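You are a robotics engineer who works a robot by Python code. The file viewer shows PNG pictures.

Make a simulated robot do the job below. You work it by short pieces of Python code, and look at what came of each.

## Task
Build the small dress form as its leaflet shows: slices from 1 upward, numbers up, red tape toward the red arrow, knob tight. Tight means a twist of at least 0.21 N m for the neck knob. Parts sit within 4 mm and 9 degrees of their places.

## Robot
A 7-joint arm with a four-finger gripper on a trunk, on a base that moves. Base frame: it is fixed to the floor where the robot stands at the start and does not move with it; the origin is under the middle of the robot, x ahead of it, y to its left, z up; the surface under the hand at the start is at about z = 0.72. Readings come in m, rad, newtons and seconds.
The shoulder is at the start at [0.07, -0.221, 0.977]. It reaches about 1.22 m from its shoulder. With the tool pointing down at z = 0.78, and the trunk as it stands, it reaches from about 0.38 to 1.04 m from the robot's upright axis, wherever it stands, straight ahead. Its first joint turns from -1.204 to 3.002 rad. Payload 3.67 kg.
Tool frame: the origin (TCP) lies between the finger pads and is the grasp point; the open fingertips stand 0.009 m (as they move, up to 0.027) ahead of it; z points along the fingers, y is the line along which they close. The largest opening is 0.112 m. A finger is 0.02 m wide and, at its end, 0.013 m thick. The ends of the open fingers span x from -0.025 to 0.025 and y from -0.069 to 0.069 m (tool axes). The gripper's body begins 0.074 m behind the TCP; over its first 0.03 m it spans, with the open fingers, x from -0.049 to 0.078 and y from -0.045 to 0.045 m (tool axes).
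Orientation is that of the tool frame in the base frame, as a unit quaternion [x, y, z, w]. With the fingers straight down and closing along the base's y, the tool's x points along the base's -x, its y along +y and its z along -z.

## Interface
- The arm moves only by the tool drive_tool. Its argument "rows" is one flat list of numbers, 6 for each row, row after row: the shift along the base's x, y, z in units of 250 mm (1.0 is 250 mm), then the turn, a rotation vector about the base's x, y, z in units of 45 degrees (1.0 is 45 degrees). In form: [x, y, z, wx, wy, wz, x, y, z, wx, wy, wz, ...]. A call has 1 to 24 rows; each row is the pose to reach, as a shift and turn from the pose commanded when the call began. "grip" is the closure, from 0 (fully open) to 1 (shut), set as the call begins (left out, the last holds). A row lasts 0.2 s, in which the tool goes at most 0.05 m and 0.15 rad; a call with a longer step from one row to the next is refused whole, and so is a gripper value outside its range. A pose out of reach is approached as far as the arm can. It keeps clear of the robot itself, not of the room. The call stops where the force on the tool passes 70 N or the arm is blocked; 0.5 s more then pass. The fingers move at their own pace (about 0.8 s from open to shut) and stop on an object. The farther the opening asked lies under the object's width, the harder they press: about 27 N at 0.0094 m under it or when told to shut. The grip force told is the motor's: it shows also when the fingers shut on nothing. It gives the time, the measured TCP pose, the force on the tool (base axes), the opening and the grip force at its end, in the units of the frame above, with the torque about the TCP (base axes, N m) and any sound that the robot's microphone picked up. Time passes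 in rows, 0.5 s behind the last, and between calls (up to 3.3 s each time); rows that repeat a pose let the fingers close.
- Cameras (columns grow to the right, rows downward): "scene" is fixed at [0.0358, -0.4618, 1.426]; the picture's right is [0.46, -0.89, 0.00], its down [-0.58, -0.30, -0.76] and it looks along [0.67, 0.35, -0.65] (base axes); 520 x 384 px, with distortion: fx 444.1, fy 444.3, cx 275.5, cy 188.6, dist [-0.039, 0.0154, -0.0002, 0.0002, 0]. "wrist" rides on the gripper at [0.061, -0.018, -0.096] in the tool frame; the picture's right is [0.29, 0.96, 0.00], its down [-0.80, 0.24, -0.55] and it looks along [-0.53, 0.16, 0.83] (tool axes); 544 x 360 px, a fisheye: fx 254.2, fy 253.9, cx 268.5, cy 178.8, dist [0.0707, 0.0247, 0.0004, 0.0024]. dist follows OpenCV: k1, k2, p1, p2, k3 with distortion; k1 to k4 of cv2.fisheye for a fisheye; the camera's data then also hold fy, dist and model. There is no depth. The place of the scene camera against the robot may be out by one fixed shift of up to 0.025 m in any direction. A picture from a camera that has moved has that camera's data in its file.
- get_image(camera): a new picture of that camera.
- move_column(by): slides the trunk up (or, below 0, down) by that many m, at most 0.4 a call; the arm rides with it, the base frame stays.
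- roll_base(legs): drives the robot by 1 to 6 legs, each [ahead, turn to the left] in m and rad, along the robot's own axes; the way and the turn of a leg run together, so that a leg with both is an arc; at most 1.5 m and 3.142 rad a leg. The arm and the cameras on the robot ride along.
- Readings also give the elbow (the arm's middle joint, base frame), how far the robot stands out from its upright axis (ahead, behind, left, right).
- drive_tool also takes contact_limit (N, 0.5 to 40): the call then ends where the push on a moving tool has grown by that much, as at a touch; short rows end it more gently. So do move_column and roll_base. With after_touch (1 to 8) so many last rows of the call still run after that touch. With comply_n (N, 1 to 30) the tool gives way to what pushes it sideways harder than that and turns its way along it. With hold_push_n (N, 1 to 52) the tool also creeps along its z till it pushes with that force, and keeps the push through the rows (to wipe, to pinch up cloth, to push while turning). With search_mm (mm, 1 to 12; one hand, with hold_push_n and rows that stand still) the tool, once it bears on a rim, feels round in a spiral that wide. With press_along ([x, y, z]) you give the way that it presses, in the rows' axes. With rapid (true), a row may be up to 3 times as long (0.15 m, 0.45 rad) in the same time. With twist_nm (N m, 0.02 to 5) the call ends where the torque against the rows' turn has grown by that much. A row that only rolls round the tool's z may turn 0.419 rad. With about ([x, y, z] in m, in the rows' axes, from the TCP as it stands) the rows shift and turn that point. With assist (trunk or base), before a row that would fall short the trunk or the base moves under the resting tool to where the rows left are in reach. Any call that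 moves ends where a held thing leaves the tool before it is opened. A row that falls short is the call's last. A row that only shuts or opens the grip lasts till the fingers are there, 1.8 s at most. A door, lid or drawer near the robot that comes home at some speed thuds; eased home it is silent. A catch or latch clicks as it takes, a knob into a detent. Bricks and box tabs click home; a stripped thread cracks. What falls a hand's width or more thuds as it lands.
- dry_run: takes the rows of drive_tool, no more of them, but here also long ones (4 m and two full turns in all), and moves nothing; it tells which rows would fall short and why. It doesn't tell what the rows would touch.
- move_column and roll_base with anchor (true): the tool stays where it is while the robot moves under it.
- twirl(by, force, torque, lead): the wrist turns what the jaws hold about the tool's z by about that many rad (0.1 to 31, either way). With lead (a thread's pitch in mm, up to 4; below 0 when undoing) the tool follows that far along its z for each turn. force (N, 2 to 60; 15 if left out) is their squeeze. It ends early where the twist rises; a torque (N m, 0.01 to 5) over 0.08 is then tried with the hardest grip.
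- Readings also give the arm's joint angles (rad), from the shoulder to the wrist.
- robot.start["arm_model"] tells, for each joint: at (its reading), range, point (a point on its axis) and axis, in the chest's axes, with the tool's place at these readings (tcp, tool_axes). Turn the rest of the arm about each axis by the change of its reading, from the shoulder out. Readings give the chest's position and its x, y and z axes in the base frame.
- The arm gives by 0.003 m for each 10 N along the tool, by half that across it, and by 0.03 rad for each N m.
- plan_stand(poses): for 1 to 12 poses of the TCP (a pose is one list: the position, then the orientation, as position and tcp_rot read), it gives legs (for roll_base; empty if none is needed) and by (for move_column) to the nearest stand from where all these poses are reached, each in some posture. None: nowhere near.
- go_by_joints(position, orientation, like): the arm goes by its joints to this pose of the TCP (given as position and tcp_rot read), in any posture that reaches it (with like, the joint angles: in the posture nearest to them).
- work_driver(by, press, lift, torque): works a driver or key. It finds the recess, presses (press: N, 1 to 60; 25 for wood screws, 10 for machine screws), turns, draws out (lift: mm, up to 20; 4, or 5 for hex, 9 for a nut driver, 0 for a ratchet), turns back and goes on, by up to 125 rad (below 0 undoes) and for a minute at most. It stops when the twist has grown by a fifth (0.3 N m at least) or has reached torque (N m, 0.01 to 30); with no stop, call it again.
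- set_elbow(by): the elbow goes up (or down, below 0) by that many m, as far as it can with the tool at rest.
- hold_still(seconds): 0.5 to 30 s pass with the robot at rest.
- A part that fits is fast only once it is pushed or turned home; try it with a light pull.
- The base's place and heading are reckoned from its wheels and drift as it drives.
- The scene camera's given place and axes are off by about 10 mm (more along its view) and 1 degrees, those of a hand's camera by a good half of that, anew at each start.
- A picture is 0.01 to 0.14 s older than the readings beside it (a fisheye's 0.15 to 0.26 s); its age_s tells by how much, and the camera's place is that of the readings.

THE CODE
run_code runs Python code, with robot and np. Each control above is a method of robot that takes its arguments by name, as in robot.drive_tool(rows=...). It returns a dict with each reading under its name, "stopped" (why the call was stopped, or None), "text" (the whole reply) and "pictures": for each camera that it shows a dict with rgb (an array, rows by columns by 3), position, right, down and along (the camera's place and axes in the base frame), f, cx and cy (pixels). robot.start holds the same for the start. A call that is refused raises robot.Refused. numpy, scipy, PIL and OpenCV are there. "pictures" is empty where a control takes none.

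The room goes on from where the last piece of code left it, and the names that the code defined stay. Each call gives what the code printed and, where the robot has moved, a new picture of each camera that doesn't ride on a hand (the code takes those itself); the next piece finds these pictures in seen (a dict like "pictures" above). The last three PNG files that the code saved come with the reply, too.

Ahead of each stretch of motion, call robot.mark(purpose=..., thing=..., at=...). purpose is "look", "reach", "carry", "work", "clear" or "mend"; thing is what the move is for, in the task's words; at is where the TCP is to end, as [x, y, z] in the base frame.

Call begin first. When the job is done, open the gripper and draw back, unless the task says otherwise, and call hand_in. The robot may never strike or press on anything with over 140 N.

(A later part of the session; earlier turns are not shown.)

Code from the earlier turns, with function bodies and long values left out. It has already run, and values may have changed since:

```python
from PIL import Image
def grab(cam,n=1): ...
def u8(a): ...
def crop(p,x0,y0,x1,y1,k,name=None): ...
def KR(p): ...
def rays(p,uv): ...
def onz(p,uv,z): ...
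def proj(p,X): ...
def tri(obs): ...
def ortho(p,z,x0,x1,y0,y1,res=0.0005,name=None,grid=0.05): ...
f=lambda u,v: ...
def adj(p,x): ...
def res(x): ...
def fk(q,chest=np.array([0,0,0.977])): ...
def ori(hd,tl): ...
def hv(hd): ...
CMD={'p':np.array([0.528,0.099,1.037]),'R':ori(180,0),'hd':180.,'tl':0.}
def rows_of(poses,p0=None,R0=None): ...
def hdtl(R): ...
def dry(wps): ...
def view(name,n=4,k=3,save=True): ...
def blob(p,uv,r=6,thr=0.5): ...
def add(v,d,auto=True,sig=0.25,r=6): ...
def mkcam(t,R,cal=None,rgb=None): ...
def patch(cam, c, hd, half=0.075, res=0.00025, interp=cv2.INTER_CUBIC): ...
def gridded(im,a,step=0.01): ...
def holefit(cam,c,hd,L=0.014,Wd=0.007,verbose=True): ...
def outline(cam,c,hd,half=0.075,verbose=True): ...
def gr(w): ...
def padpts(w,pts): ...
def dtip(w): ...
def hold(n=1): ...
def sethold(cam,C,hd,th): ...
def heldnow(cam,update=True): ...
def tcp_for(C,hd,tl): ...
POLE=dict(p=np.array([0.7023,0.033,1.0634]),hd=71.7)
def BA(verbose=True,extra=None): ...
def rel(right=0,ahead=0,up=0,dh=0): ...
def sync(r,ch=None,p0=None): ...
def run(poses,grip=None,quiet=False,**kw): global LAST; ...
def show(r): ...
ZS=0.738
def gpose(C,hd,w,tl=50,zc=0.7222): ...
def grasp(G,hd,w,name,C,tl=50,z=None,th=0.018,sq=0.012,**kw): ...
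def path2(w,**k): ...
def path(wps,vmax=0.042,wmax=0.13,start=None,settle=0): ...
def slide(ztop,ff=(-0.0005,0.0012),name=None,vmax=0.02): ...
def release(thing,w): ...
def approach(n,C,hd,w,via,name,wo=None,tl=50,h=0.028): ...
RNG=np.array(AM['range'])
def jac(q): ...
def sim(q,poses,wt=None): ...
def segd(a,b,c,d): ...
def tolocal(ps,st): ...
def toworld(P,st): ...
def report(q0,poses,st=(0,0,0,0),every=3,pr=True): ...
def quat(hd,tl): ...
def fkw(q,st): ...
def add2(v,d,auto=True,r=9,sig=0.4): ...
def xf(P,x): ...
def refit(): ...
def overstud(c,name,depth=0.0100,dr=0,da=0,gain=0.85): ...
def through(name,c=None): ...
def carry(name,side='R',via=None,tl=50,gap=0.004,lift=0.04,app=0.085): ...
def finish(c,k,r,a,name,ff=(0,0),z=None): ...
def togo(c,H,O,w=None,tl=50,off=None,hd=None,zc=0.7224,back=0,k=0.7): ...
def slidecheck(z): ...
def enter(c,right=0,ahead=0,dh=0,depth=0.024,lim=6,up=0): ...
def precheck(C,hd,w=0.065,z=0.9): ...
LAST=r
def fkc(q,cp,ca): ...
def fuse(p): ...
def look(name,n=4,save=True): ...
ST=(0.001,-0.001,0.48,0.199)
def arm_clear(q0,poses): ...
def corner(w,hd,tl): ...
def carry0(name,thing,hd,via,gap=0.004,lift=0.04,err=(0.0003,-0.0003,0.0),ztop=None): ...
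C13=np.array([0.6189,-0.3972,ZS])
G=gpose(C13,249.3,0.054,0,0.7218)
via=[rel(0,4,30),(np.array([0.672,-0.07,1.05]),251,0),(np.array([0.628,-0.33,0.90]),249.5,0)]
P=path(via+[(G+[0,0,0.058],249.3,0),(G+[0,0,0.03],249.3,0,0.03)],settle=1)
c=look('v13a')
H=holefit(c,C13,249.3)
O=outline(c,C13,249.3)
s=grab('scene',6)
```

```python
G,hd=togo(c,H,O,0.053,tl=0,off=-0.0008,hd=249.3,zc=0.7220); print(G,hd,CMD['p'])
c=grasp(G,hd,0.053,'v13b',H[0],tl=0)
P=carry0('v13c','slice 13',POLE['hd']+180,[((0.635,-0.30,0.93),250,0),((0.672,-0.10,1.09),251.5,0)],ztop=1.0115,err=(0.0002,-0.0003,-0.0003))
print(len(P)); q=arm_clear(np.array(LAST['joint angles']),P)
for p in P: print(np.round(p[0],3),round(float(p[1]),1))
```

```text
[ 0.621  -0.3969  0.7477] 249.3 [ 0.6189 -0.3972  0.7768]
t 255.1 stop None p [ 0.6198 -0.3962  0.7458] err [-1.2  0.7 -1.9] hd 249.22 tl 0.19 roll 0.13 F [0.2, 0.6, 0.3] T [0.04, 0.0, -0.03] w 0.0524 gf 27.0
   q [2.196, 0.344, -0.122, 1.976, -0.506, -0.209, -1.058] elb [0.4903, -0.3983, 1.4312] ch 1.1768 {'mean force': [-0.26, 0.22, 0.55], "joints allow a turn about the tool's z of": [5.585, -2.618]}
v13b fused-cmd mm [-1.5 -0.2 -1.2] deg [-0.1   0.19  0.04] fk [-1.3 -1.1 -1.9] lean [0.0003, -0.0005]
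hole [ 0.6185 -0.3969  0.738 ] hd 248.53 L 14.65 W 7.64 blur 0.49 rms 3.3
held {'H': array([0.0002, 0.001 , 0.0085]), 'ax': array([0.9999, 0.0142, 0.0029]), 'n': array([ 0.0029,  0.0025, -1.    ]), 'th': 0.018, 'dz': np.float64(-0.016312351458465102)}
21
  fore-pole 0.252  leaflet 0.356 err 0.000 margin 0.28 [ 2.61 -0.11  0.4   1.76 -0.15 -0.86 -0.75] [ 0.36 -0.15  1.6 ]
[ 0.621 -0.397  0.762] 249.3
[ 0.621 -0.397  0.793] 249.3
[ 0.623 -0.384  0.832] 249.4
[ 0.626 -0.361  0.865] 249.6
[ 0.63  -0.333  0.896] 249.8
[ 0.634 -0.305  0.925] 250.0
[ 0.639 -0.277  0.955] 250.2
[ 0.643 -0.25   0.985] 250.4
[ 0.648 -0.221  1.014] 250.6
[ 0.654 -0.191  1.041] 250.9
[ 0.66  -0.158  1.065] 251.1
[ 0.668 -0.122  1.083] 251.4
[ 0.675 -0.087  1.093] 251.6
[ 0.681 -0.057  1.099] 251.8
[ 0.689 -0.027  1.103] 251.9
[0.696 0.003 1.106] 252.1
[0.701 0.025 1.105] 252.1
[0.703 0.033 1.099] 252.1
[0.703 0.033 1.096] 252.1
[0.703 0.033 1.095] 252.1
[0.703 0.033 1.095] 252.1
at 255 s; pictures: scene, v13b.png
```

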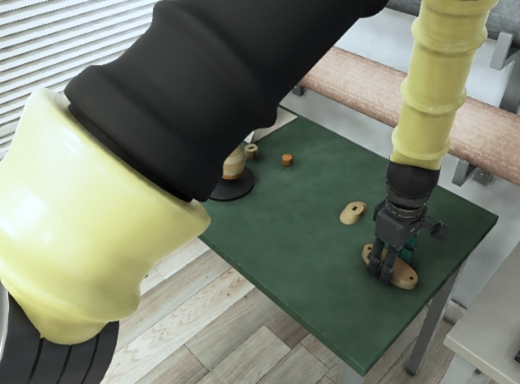

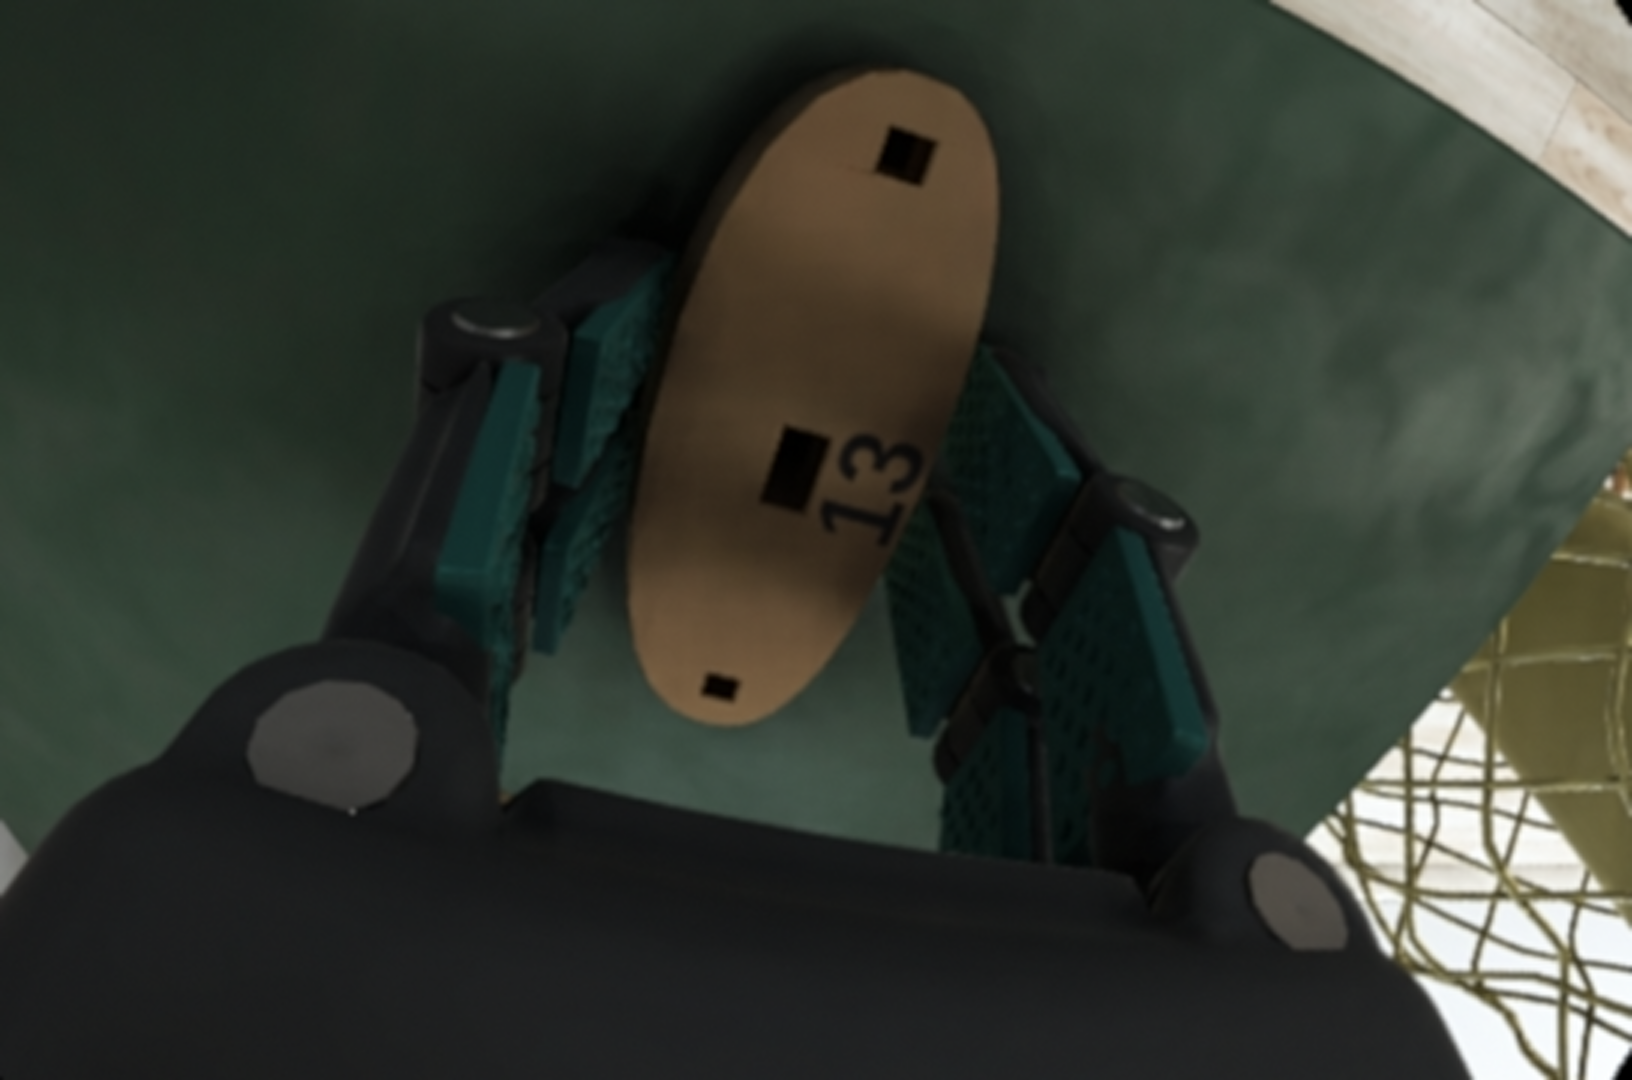

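```python
P=carry0('v13c','slice 13',POLE['hd']+180.5,[((0.635,-0.30,0.93),250,0),((0.672,-0.10,1.095),251.5,0)],ztop=1.0115,err=(0.0002,-0.0003,-0.0003))
r=run(P); c=through('v13c')
s=grab('scene',6); crop(s,160,0,300,130,7,'sc.png')
```

```text
t 259.5 stop None p [0.7032 0.0347 1.0947] err [0.3 1.3 0.1] hd 252.43 tl 0.05 roll 0.32 F [0.2, -0.8, -0.3] T [-0.01, 0.0, -0.01] w 0.0524 gf 27.1
   q [2.613, -0.119, 0.387, 1.756, -0.122, -0.86, -0.784] elb [0.3594, -0.143, 1.6037] ch 1.1769 {"joints allow a turn about the tool's z of": [0.524, -2.967]}
v13c fused-cmd mm [ 0.3  0.1 -0.4] deg [ 0.06  0.33 -0.09] fk [-0.4 -0.2 -1.8] lean [0.0004, 0.0]
hole top [0.7022 0.0336 1.0857] stud rel: right -0.05 ahead 0.38 up -21.89
at 259 s; pictures: scene, thr.png, sc.png
```

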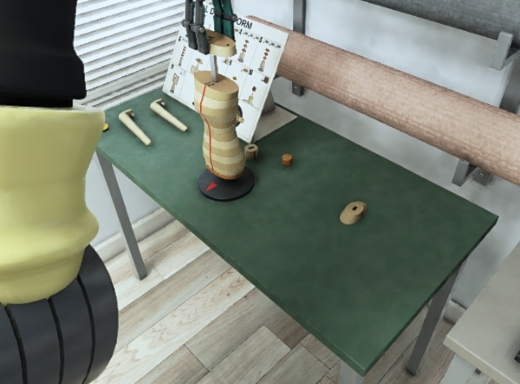

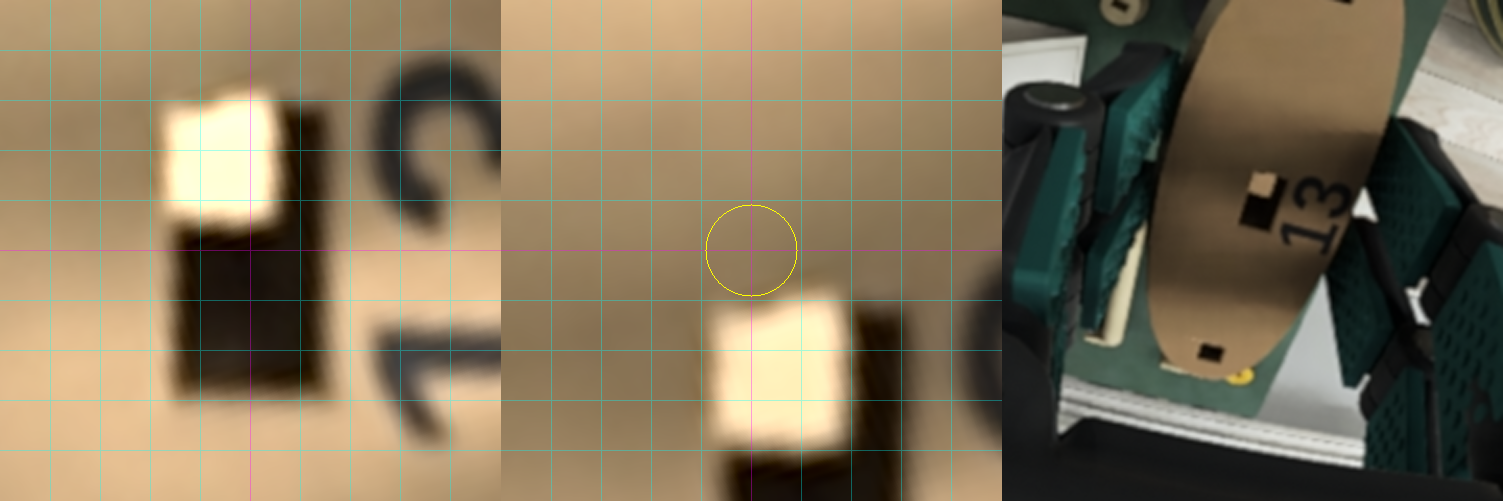

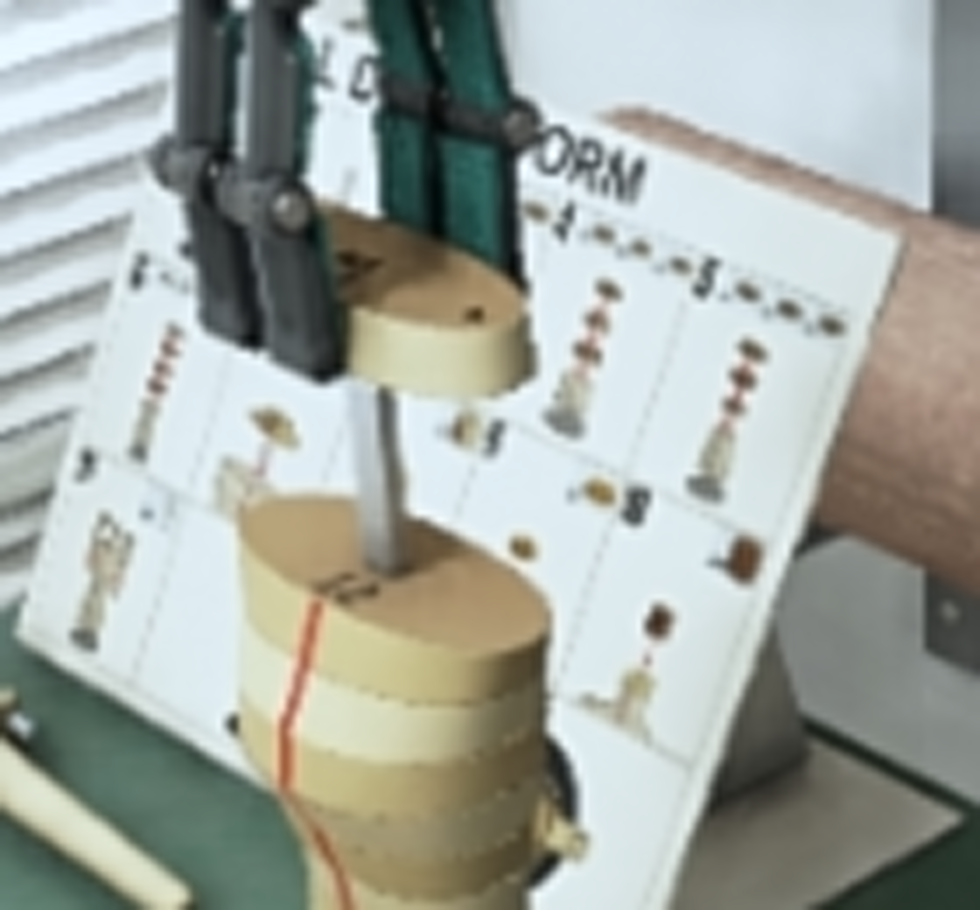

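```python
c=overstud(c,'v13d',gain=0.0)
```

```text
t 261.3 stop None p [0.7024 0.0328 1.0782] err [-0.5 -0.6 -2.5] hd 252.43 tl 0.05 roll 0.32 F [-0.7, -0.5, 0.8] T [-0.01, 0.02, 0.01] w 0.0524 gf 26.5
   q [2.597, -0.124, 0.384, 1.766, -0.126, -0.833, -0.78] elb [0.369, -0.1416, 1.5997] ch 1.1769 {"joints allow a turn about the tool's z of": [0.524, -2.967]}
v13d fused-cmd mm [-0.7 -1.1 -2.3] deg [ 0.06  0.29 -0.11] fk [-0.5 -1.4 -2.8] lean [0.0002, -0.0002]
hole top [0.7012 0.0324 1.07  ] stud rel: right -0.66 ahead -1.01 up -6.12
at 261 s; pictures: scene, thr.png
```

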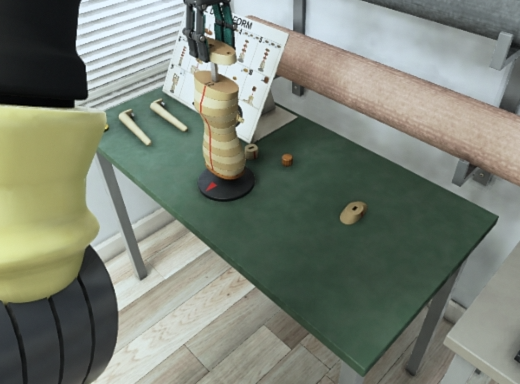

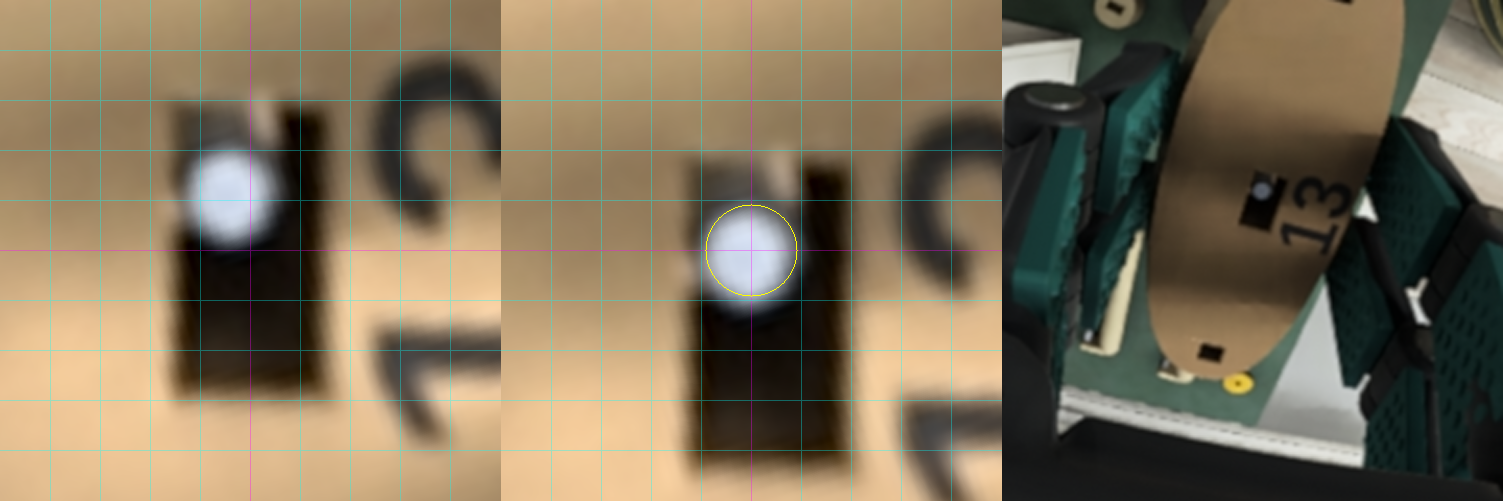

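```python
c=finish(c,13,0,0,'v13e',z=1.0115); print(LAST['text'])
```

```text
t 262.9 stop None p [0.7033 0.0339 1.0674] err [ 0.4  0.5 -1.2] hd 252.43 tl 0.05 roll 0.32 F [0.7, 0.4, 1.0] T [0.0, 0.03, 0.03] w 0.0524 gf 27.0
   q [2.583, -0.129, 0.38, 1.77, -0.129, -0.815, -0.778] elb [0.374, -0.1377, 1.5928] ch 1.1768 {"joints allow a turn about the tool's z of": [0.524, -2.967]}
t 264.4 stop None p [0.7036 0.0339 1.0184] err [ 0.7  0.5 -1.8] hd 252.43 tl 0.12 roll 0.23 F [-0.1, 0.0, 0.8] T [-0.03, -0.03, 0.01] w 0.0524 gf 26.2
   q [2.524, -0.148, 0.367, 1.787, -0.14, -0.737, -0.77] elb [0.3945, -0.129, 1.5743] ch 1.1769 {"joints allow a turn about the tool's z of": [0.349, -2.967]}
v13e fused-cmd mm [ 0.1 -0.2 -1.3] deg [ 0.03  0.29 -0.09] fk [-0.  -0.5 -2.6] lean [0.0002, -0.0002]
top at [0.702  0.0333 1.0104] wanted 1.0115
time_s: 264.4
position: [0.7036, 0.0339, 1.0184]
tcp_rot: [-0.591, 0.807, 0.001, -0.002]
force: [-0.1, 0.0, 0.8]
torque: [-0.03, -0.03, 0.01]
width: 0.0524
gripper_force: 26.2
joint angles: [2.524, -0.148, 0.367, 1.787, -0.14, -0.737, -0.77]
elbow: [0.3945, -0.129, 1.5743]
joints allow a turn about the tool's z of: [0.349, -2.967]
trunk travel left (down, up): [-0.624, 0.216]
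robot x, y, heading: [-0.0015, -0.0017, 0.01]
stands out: [0.774, 0.28, 0.3, 0.3]
chest position: [0.0003, 0.0002, 1.1769]
chest axes: [[1.0, 0.0085, -0.0002], [-0.0085, 1.0, 0.0002], [0.0002, -0.0002, 1.0]]
at 264 s; pictures: scene, v13e.png, sc.png
```

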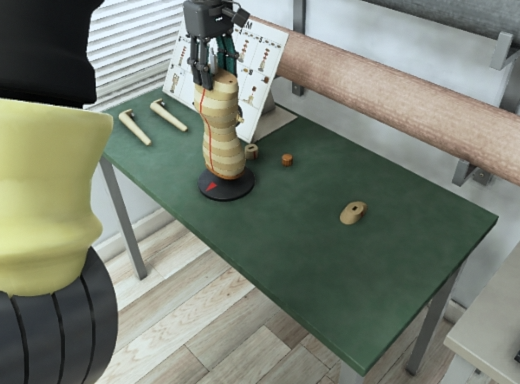

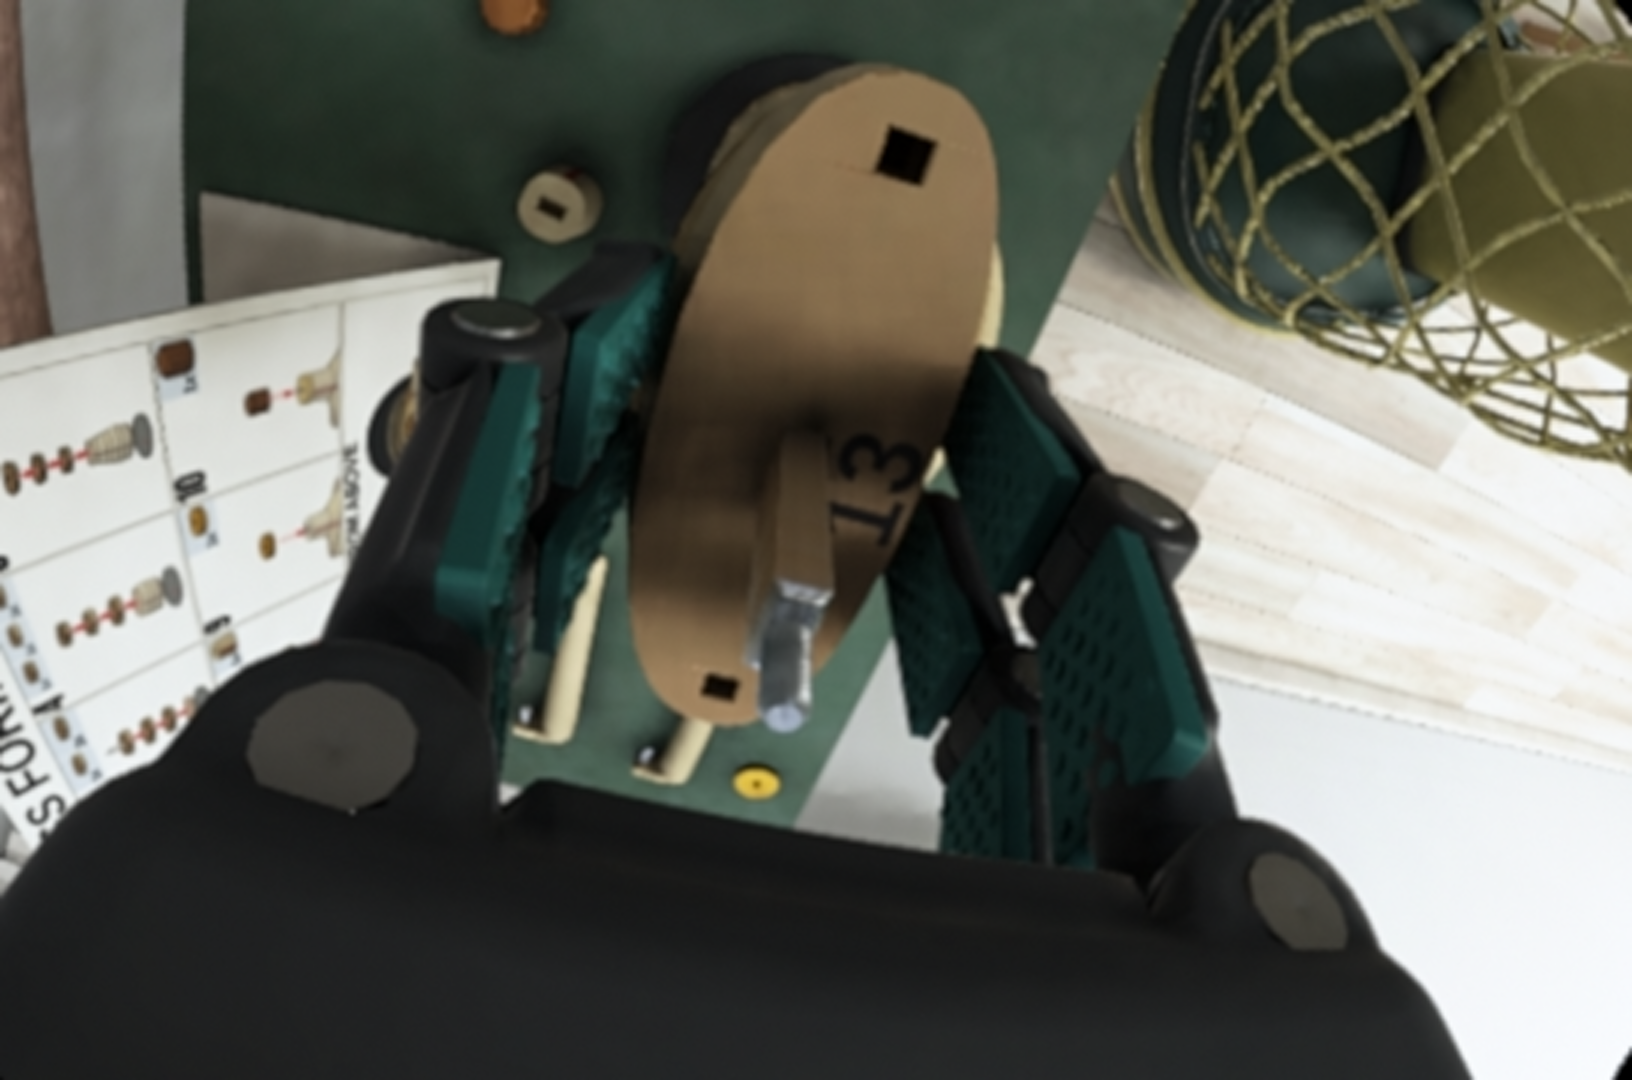

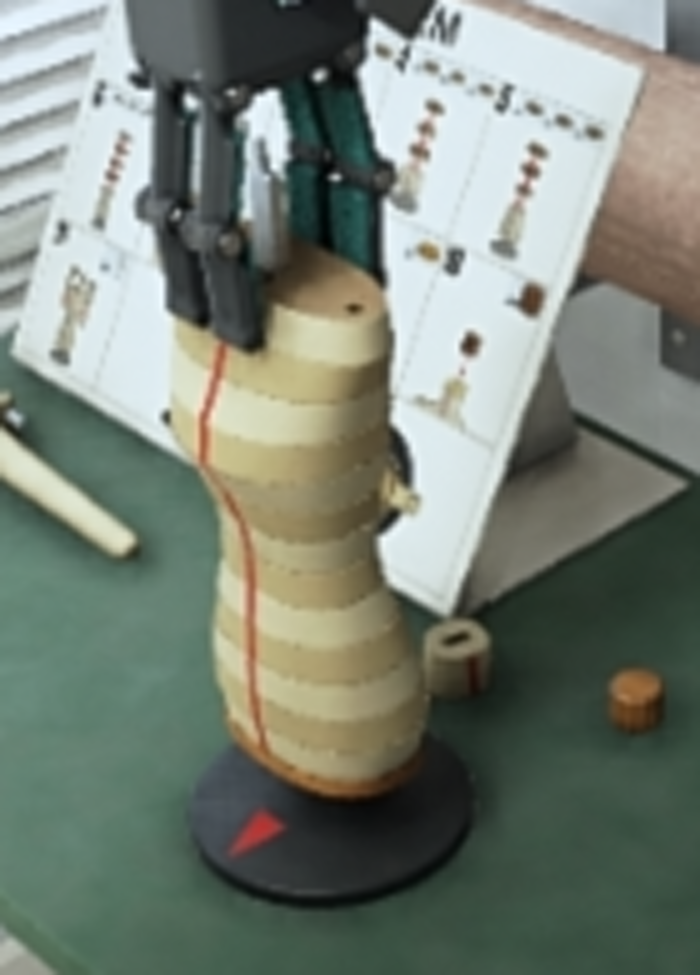

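```python
print(RNG)
q0=np.array(LAST['joint angles'])
CS=np.array([0.7396,-0.2822,0.734]); CN=np.array([0.823,0.0307,0.746])
TP=np.r_[POLE['p'][:2],1.10]
for h1,h2,h3 in [(174,72,145),(354,252,325)]:
    W=[rel(0,4,30),(np.array([0.68,-0.07,1.06]),252,0),(np.array([0.735,-0.26,0.88]),h1,0),(np.r_[CS[:2],0.75],h1,0),(np.array([0.735,-0.24,0.92]),h1,0),(np.array([0.71,-0.08,1.09]),h2,0),(TP,h2,0),(TP-[0,0,0.06],h2,0)]
    P=path(W); print(h1,h2,len(P)); report(q0,P,ST,every=4)
    dry([w for w in W])
```

```text
[[-1.1519  2.9671]
 [-0.4014  2.5656]
 [-2.5656  2.5656]
 [ 0.0349  2.5133]
 [-2.8623  2.8623]
 [-2.0071  2.0071]
 [-3.002   3.002 ]]
174 72 42
0 [0.702 0.032 1.041] 253 0 [ 2.55 -0.14  0.37  1.79 -0.14 -0.76 -0.77] e0.000 elb [ 0.38 -0.13  1.58] wr [0.7  0.03 1.26] fore 0.199 hand 0.001
4 [ 0.684 -0.119  1.052] 245 0 [ 2.63  0.02  0.21  1.94 -0.18 -0.71 -0.81] e0.000 elb [ 0.36 -0.22  1.61] wr [ 0.68 -0.12  1.27] fore 0.259 hand 0.153
8 [ 0.703 -0.184  1.009] 215 0 [ 2.56 -0.02  0.05  1.92 -0.02 -0.64 -0.53] e0.000 elb [ 0.39 -0.21  1.59] wr [ 0.7  -0.18  1.23] fore 0.274 hand 0.218
12 [ 0.724 -0.231  0.944] 185 0 [ 2.44 -0.05 -0.07  1.88  0.16 -0.57 -0.24] e0.000 elb [ 0.44 -0.19  1.55] wr [ 0.72 -0.23  1.17] fore 0.284 hand 0.265
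16 [ 0.738 -0.276  0.796] 174 0 [ 2.18  0.   -0.11  1.78  0.23 -0.41 -0.17] e0.000 elb [ 0.52 -0.22  1.44] wr [ 0.74 -0.28  1.02] fore 0.301 hand 0.311
20 [ 0.737 -0.256  0.869] 174 0 [ 2.3  -0.04 -0.11  1.82  0.24 -0.49 -0.14] e0.000 elb [ 0.48 -0.2   1.5 ] wr [ 0.74 -0.26  1.09] fore 0.291 hand 0.291
24 [ 0.73  -0.206  0.987] 156 0 [ 2.49 -0.19 -0.14  1.86  0.37 -0.68  0.13] e0.000 elb [ 0.41 -0.13  1.56] wr [ 0.73 -0.21  1.21] fore 0.281 hand 0.241
28 [ 0.725 -0.181  1.028] 127 0 [ 2.54 -0.32 -0.2   1.86  0.54 -0.79  0.55] e0.000 elb [ 0.38 -0.06  1.57] wr [ 0.72 -0.18  1.25] fore 0.284 hand 0.215
32 [ 0.72  -0.151  1.058] 97 0 [ 2.59 -0.4  -0.21  1.86  0.6  -0.87  1.06] e0.000 elb [ 0.36 -0.03  1.57] wr [ 0.72 -0.15  1.28] fore 0.285 hand 0.185
36 [ 0.709 -0.066  1.092] 72 0 [ 2.68 -0.4  -0.04  1.83  0.49 -0.89  1.72] e0.000 elb [ 0.32 -0.02  1.59] wr [ 0.71 -0.07  1.31] fore 0.269 hand 0.103
40 [0.702 0.033 1.048] 72 0 [ 2.64 -0.4   0.15  1.78  0.37 -0.81  1.97] e0.000 elb [ 0.33 -0.01  1.58] wr [0.7  0.03 1.27] fore 0.206 hand 0.001
41 [0.702 0.033 1.04 ] 72 0 [ 2.63 -0.4   0.15  1.79  0.37 -0.8   1.97] e0.000 elb [ 0.34 -0.01  1.57] wr [0.7  0.03 1.26] fore 0.198 hand 0.000
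would fall short: row 6, 7, 8 (row 6: joint 7 at its end (1 is at the shoulder); short by 0.01 m and 0.192 rad; another posture of the arm reaches the last pose; with assist the robot looks for a place from which the rows are in reach)
354 252 46
0 [0.702 0.032 1.041] 253 0 [ 2.55 -0.14  0.37  1.79 -0.14 -0.76 -0.77] e0.000 elb [ 0.39 -0.13  1.58] wr [0.7  0.03 1.26] fore 0.198 hand 0.001
4 [ 0.683 -0.115  1.055] 259 0 [ 2.62  0.06  0.25  1.94 -0.27 -0.73 -0.97] e0.000 elb [ 0.36 -0.24  1.61] wr [ 0.68 -0.12  1.28] fore 0.260 hand 0.150
8 [ 0.697 -0.171  1.026] 288 0 [ 2.55  0.22  0.27  1.93 -0.5  -0.74 -1.37] e0.000 elb [ 0.38 -0.32  1.58] wr [ 0.7  -0.17  1.25] fore 0.275 hand 0.205
12 [ 0.711 -0.205  0.989] 317 0 [ 2.47  0.35  0.32  1.91 -0.71 -0.76 -1.78] e0.000 elb [ 0.41 -0.39  1.54] wr [ 0.71 -0.21  1.21] fore 0.280 hand 0.239
16 [ 0.728 -0.239  0.93 ] 346 0 [ 2.34  0.46  0.36  1.86 -0.9  -0.77 -2.22] e0.000 elb [ 0.44 -0.44  1.48] wr [ 0.73 -0.24  1.15] fore 0.287 hand 0.273
20 [ 0.739 -0.279  0.778] 354 0 [ 2.1   0.47  0.32  1.77 -1.03 -0.61 -2.33] e0.000 elb [ 0.5  -0.44  1.38] wr [ 0.74 -0.28  1.  ] fore 0.314 hand 0.314
24 [ 0.736 -0.252  0.883] 354 0 [ 2.26  0.48  0.37  1.83 -0.96 -0.74 -2.34] e0.000 elb [ 0.46 -0.45  1.45] wr [ 0.74 -0.25  1.1 ] fore 0.290 hand 0.288
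28 [ 0.729 -0.204  0.991] 334 0 [ 2.42  0.4   0.39  1.86 -0.79 -0.83 -2.04] e0.000 elb [ 0.42 -0.41  1.52] wr [ 0.73 -0.2   1.21] fore 0.281 hand 0.239
32 [ 0.725 -0.179  1.03 ] 305 0 [ 2.5   0.29  0.33  1.86 -0.61 -0.82 -1.62] e0.000 elb [ 0.4  -0.36  1.56] wr [ 0.72 -0.18  1.25] fore 0.284 hand 0.214
36 [ 0.719 -0.15   1.059] 276 0 [ 2.57  0.17  0.28  1.86 -0.41 -0.8  -1.22] e0.000 elb [ 0.38 -0.3   1.59] wr [ 0.72 -0.15  1.28] fore 0.284 hand 0.184
40 [ 0.708 -0.063  1.093] 252 0 [ 2.63 -0.    0.3   1.83 -0.19 -0.83 -0.85] e0.000 elb [ 0.36 -0.21  1.61] wr [ 0.71 -0.06  1.31] fore 0.268 hand 0.100
44 [0.702 0.033 1.048] 252 0 [ 2.56 -0.13  0.38  1.78 -0.14 -0.78 -0.76] e0.000 elb [ 0.38 -0.14  1.59] wr [0.7  0.03 1.27] fore 0.206 hand 0.000
45 [0.702 0.033 1.04 ] 252 0 [ 2.55 -0.14  0.38  1.79 -0.14 -0.76 -0.76] e0.000 elb [ 0.39 -0.13  1.58] wr [0.7  0.03 1.26] fore 0.198 hand 0.000
every row is in reach
at 264 s; pictures: scene
```

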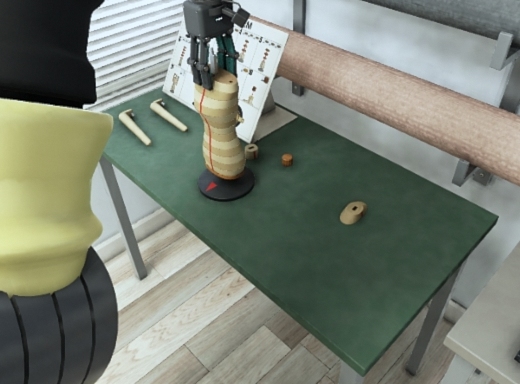

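```python
robot.mark(purpose='clear',thing='slice 13',at=[0.685,-0.035,1.06])
run(hold(1),grip=gr(0.070),quiet=True)
G=gpose(CS,354,0.044,0,0.7218)
robot.mark(purpose='reach',thing='shoulder piece',at=[float(v) for v in G])
P=path([rel(0,4,28),(np.array([0.684,-0.055,1.06]),254,0),(np.array([0.73,-0.24,0.91]),330,0),(G+[0,0,0.058],354,0),(G+[0,0,0.028],354,0,0.03)],settle=1)
print(len(P)); run(P)
c=look('vSa'); H=holefit(c,CS,354); O=outline(c,CS,354)
print('outline centre right of hole by %.1f mm'%((O[0]-H[0])@hv(354-90)*1e3))
Image.fromarray(np.hstack([gridded(*patch(c,H[0],H[1],0.05,0.000125)[:2]),gridded(*patch(c,np.r_[H[0][:2],0.7205],H[1],0.05,0.000125)[:2])])).save('plan.png')
s=grab('scene',6); crop(s,160,20,400,250,4,'sc.png')
```

```text
21
t 269.6 stop None p [ 0.7392 -0.2816  0.7737] err [-0.4  0.6 -2.1] hd -6.07 tl 0.23 roll 0.10 F [0.2, 0.0, -0.1] T [0.0, 0.0, 0.0] w 0.0699 gf 0.1
   q [2.094, 0.466, 0.314, 1.761, -1.026, -0.599, -2.34] elb [0.4961, -0.4397, 1.3791] ch 1.1769 {"joints allow a turn about the tool's z of": [6.283, -0.698]}
vSa fused-cmd mm [ 0.3 -0.8 -2.5] deg [-0.14 -0.18 -0.03] fk [ 0.1 -0.4 -1.5] lean [0.0001, -0.0003]
hole [ 0.7399 -0.2818  0.734 ] hd 348.36 L 14.42 W 7.33 blur 0.62 rms 6.5
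outline [ 0.7457 -0.2805  0.734 ] hd 348.18 long 77.1 short 41.7
outline centre right of hole by -1.9 mm
at 270 s; pictures: scene, vSa.png, plan.png, sc.png
```

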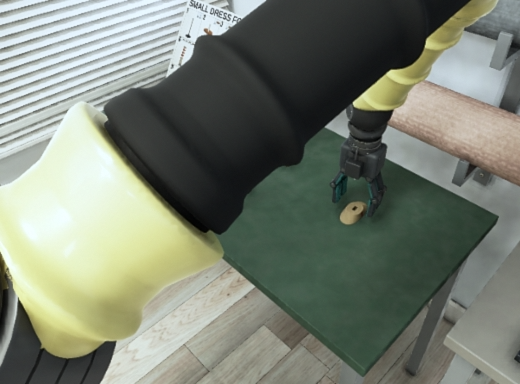

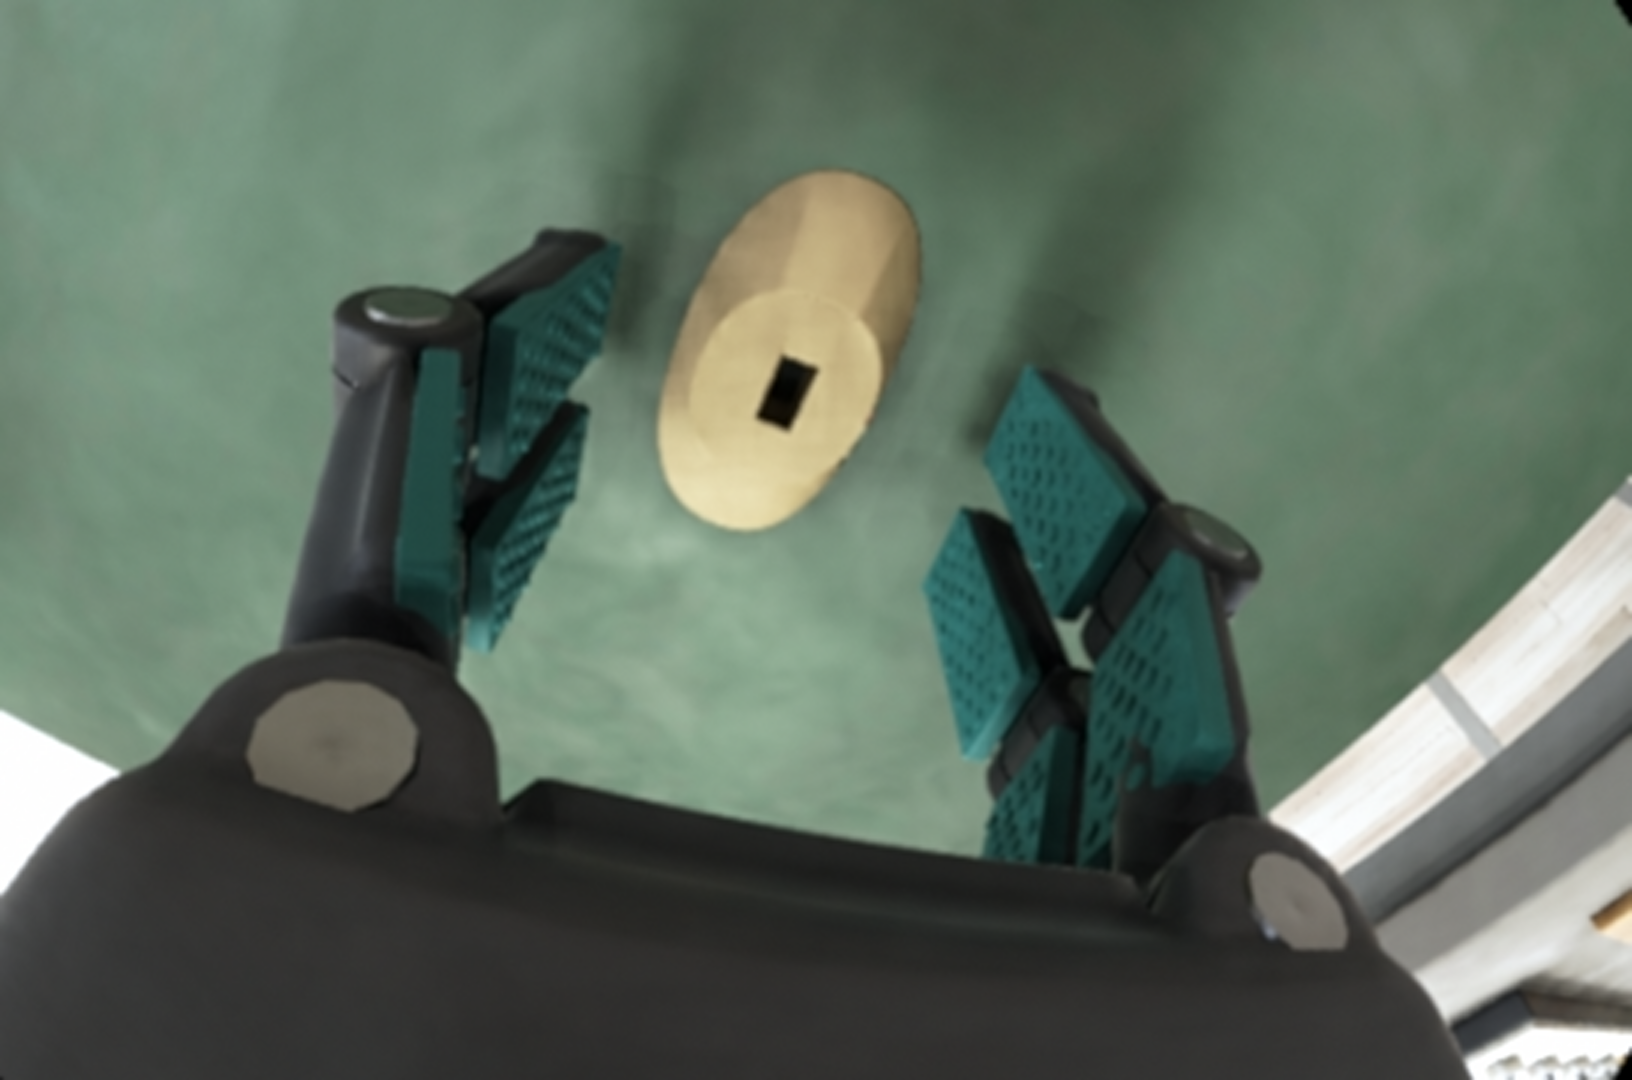

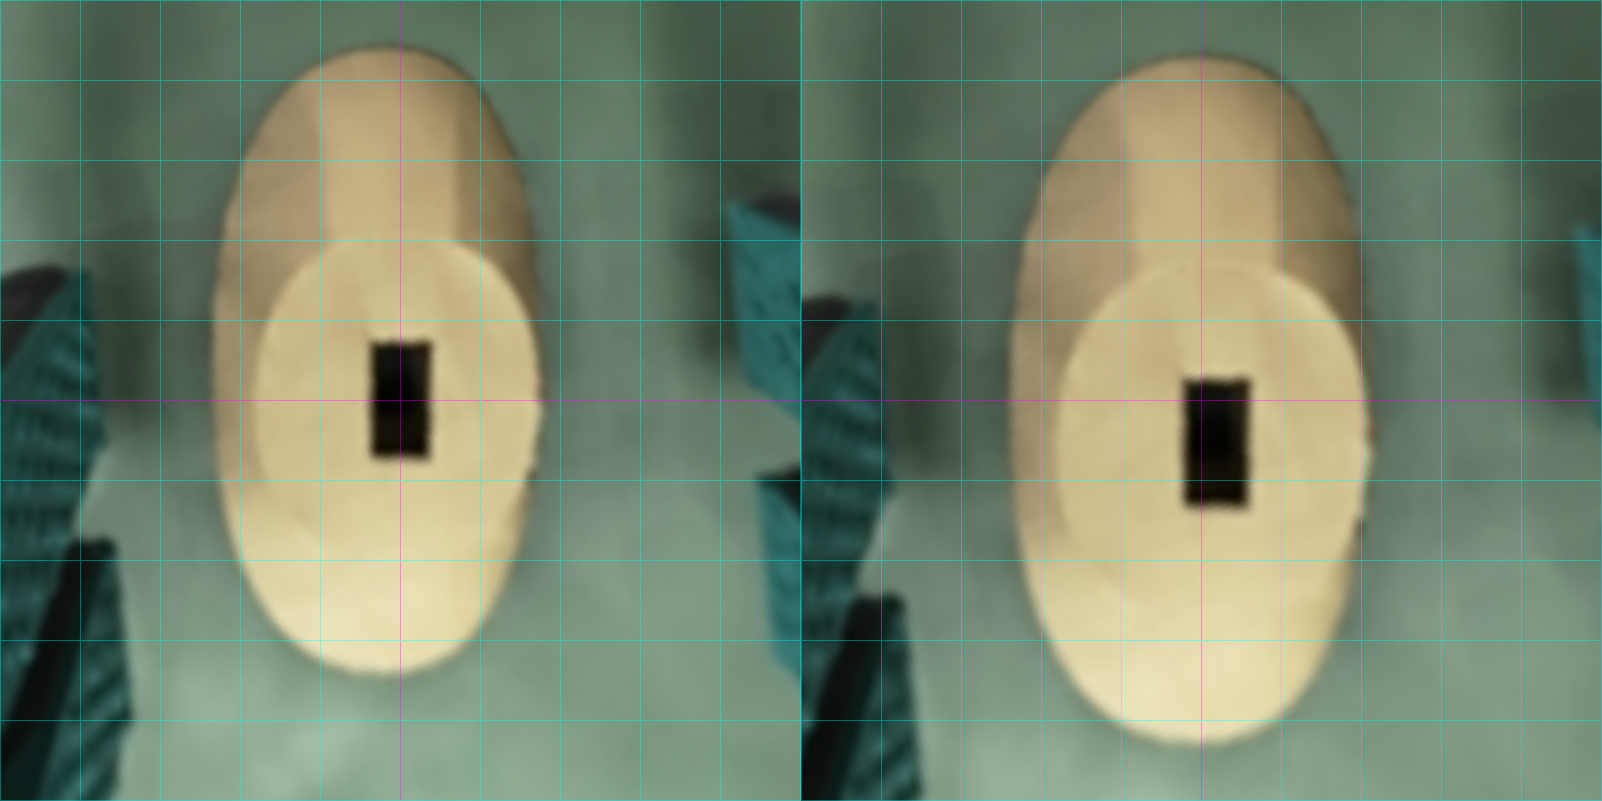

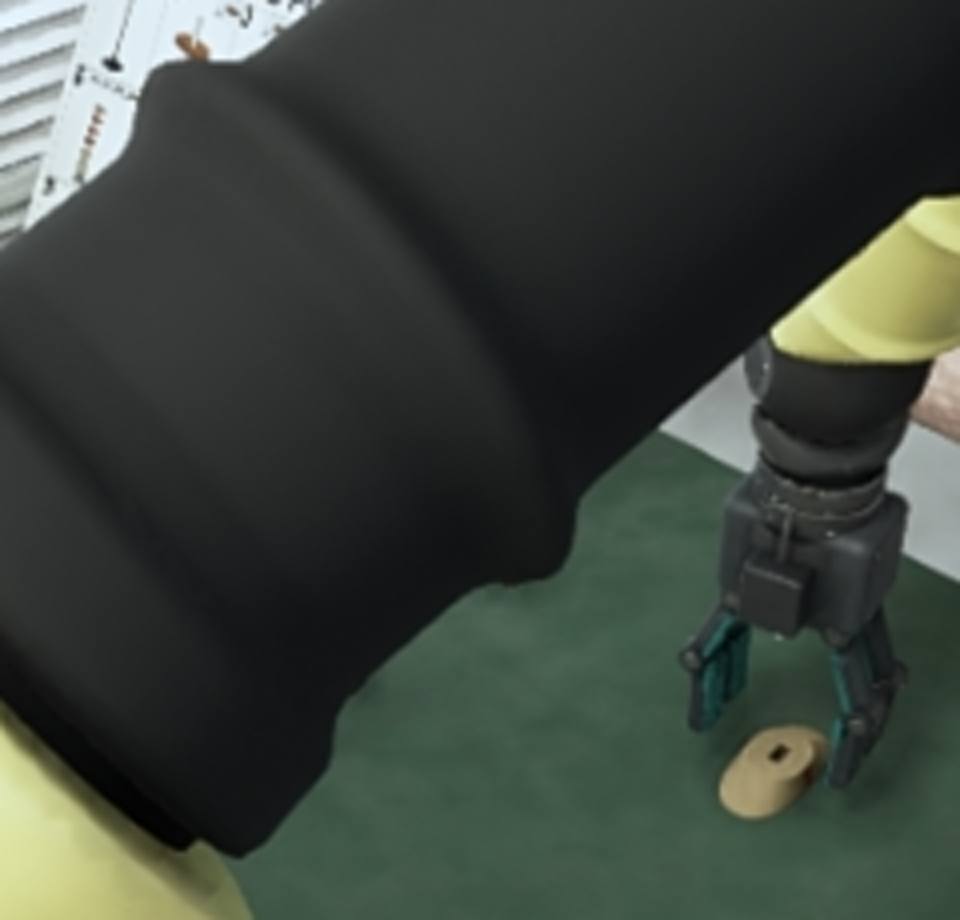

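```python
G,hd=togo(c,H,O,0.0435,tl=0,off=-0.0016,hd=348.3,zc=0.7215); print(G,hd,CMD['p'])
c=grasp(G,hd,0.0435,'vSb',H[0],tl=0,z=0.734,th=0.014); print(LAST['text'][:200])
```

```text
[ 0.7401 -0.2797  0.7488] 348.3 [ 0.7396 -0.2822  0.7758]
t 271.4 stop None p [ 0.74   -0.2809  0.7507] err [-0.1 -1.2  1.9] hd -11.48 tl -0.01 roll -0.11 F [0.5, -0.8, 5.3] T [0.13, -0.02, 0.03] w 0.0416 gf 24.5
   q [2.058, 0.442, 0.298, 1.742, -1.009, -0.56, -2.257] elb [0.5097, -0.4297, 1.3657] ch 1.177 {'mean force': [-0.29, -0.11, 3.07], "joints allow a turn about the tool's z of": [6.283, -0.873]}
vSb fused-cmd mm [-0.6 -2.3  1.5] deg [ 0.11 -0.05  0.27] fk [-0.  -1.3 -0.5] lean [-0.0001, -0.0005]
hole [ 0.739  -0.2823  0.734 ] hd 348.73 L 14.67 W 7.52 blur 0.55 rms 7.1
held {'H': array([-0.0004,  0.0005,  0.0163]), 'ax': array([ 1.    , -0.0028,  0.0005]), 'n': array([ 0.0005, -0.0021, -1.    ]), 'th': 0.014, 'dz': np.float64(-0.016312351458465102)}
time_s: 271.4
position: [0.74, -0.2809, 0.7507]
tcp_rot: [0.995, -0.1, 0.0, -0.001]
force: [0.5, -0.8, 5.3]
mean force: [-0.29, -0.11, 3.07]
torque: [0.13, -0.02, 0.03]
width: 0.0416
gripper_force: 24
at 271 s; pictures: scene, vSb.png
```

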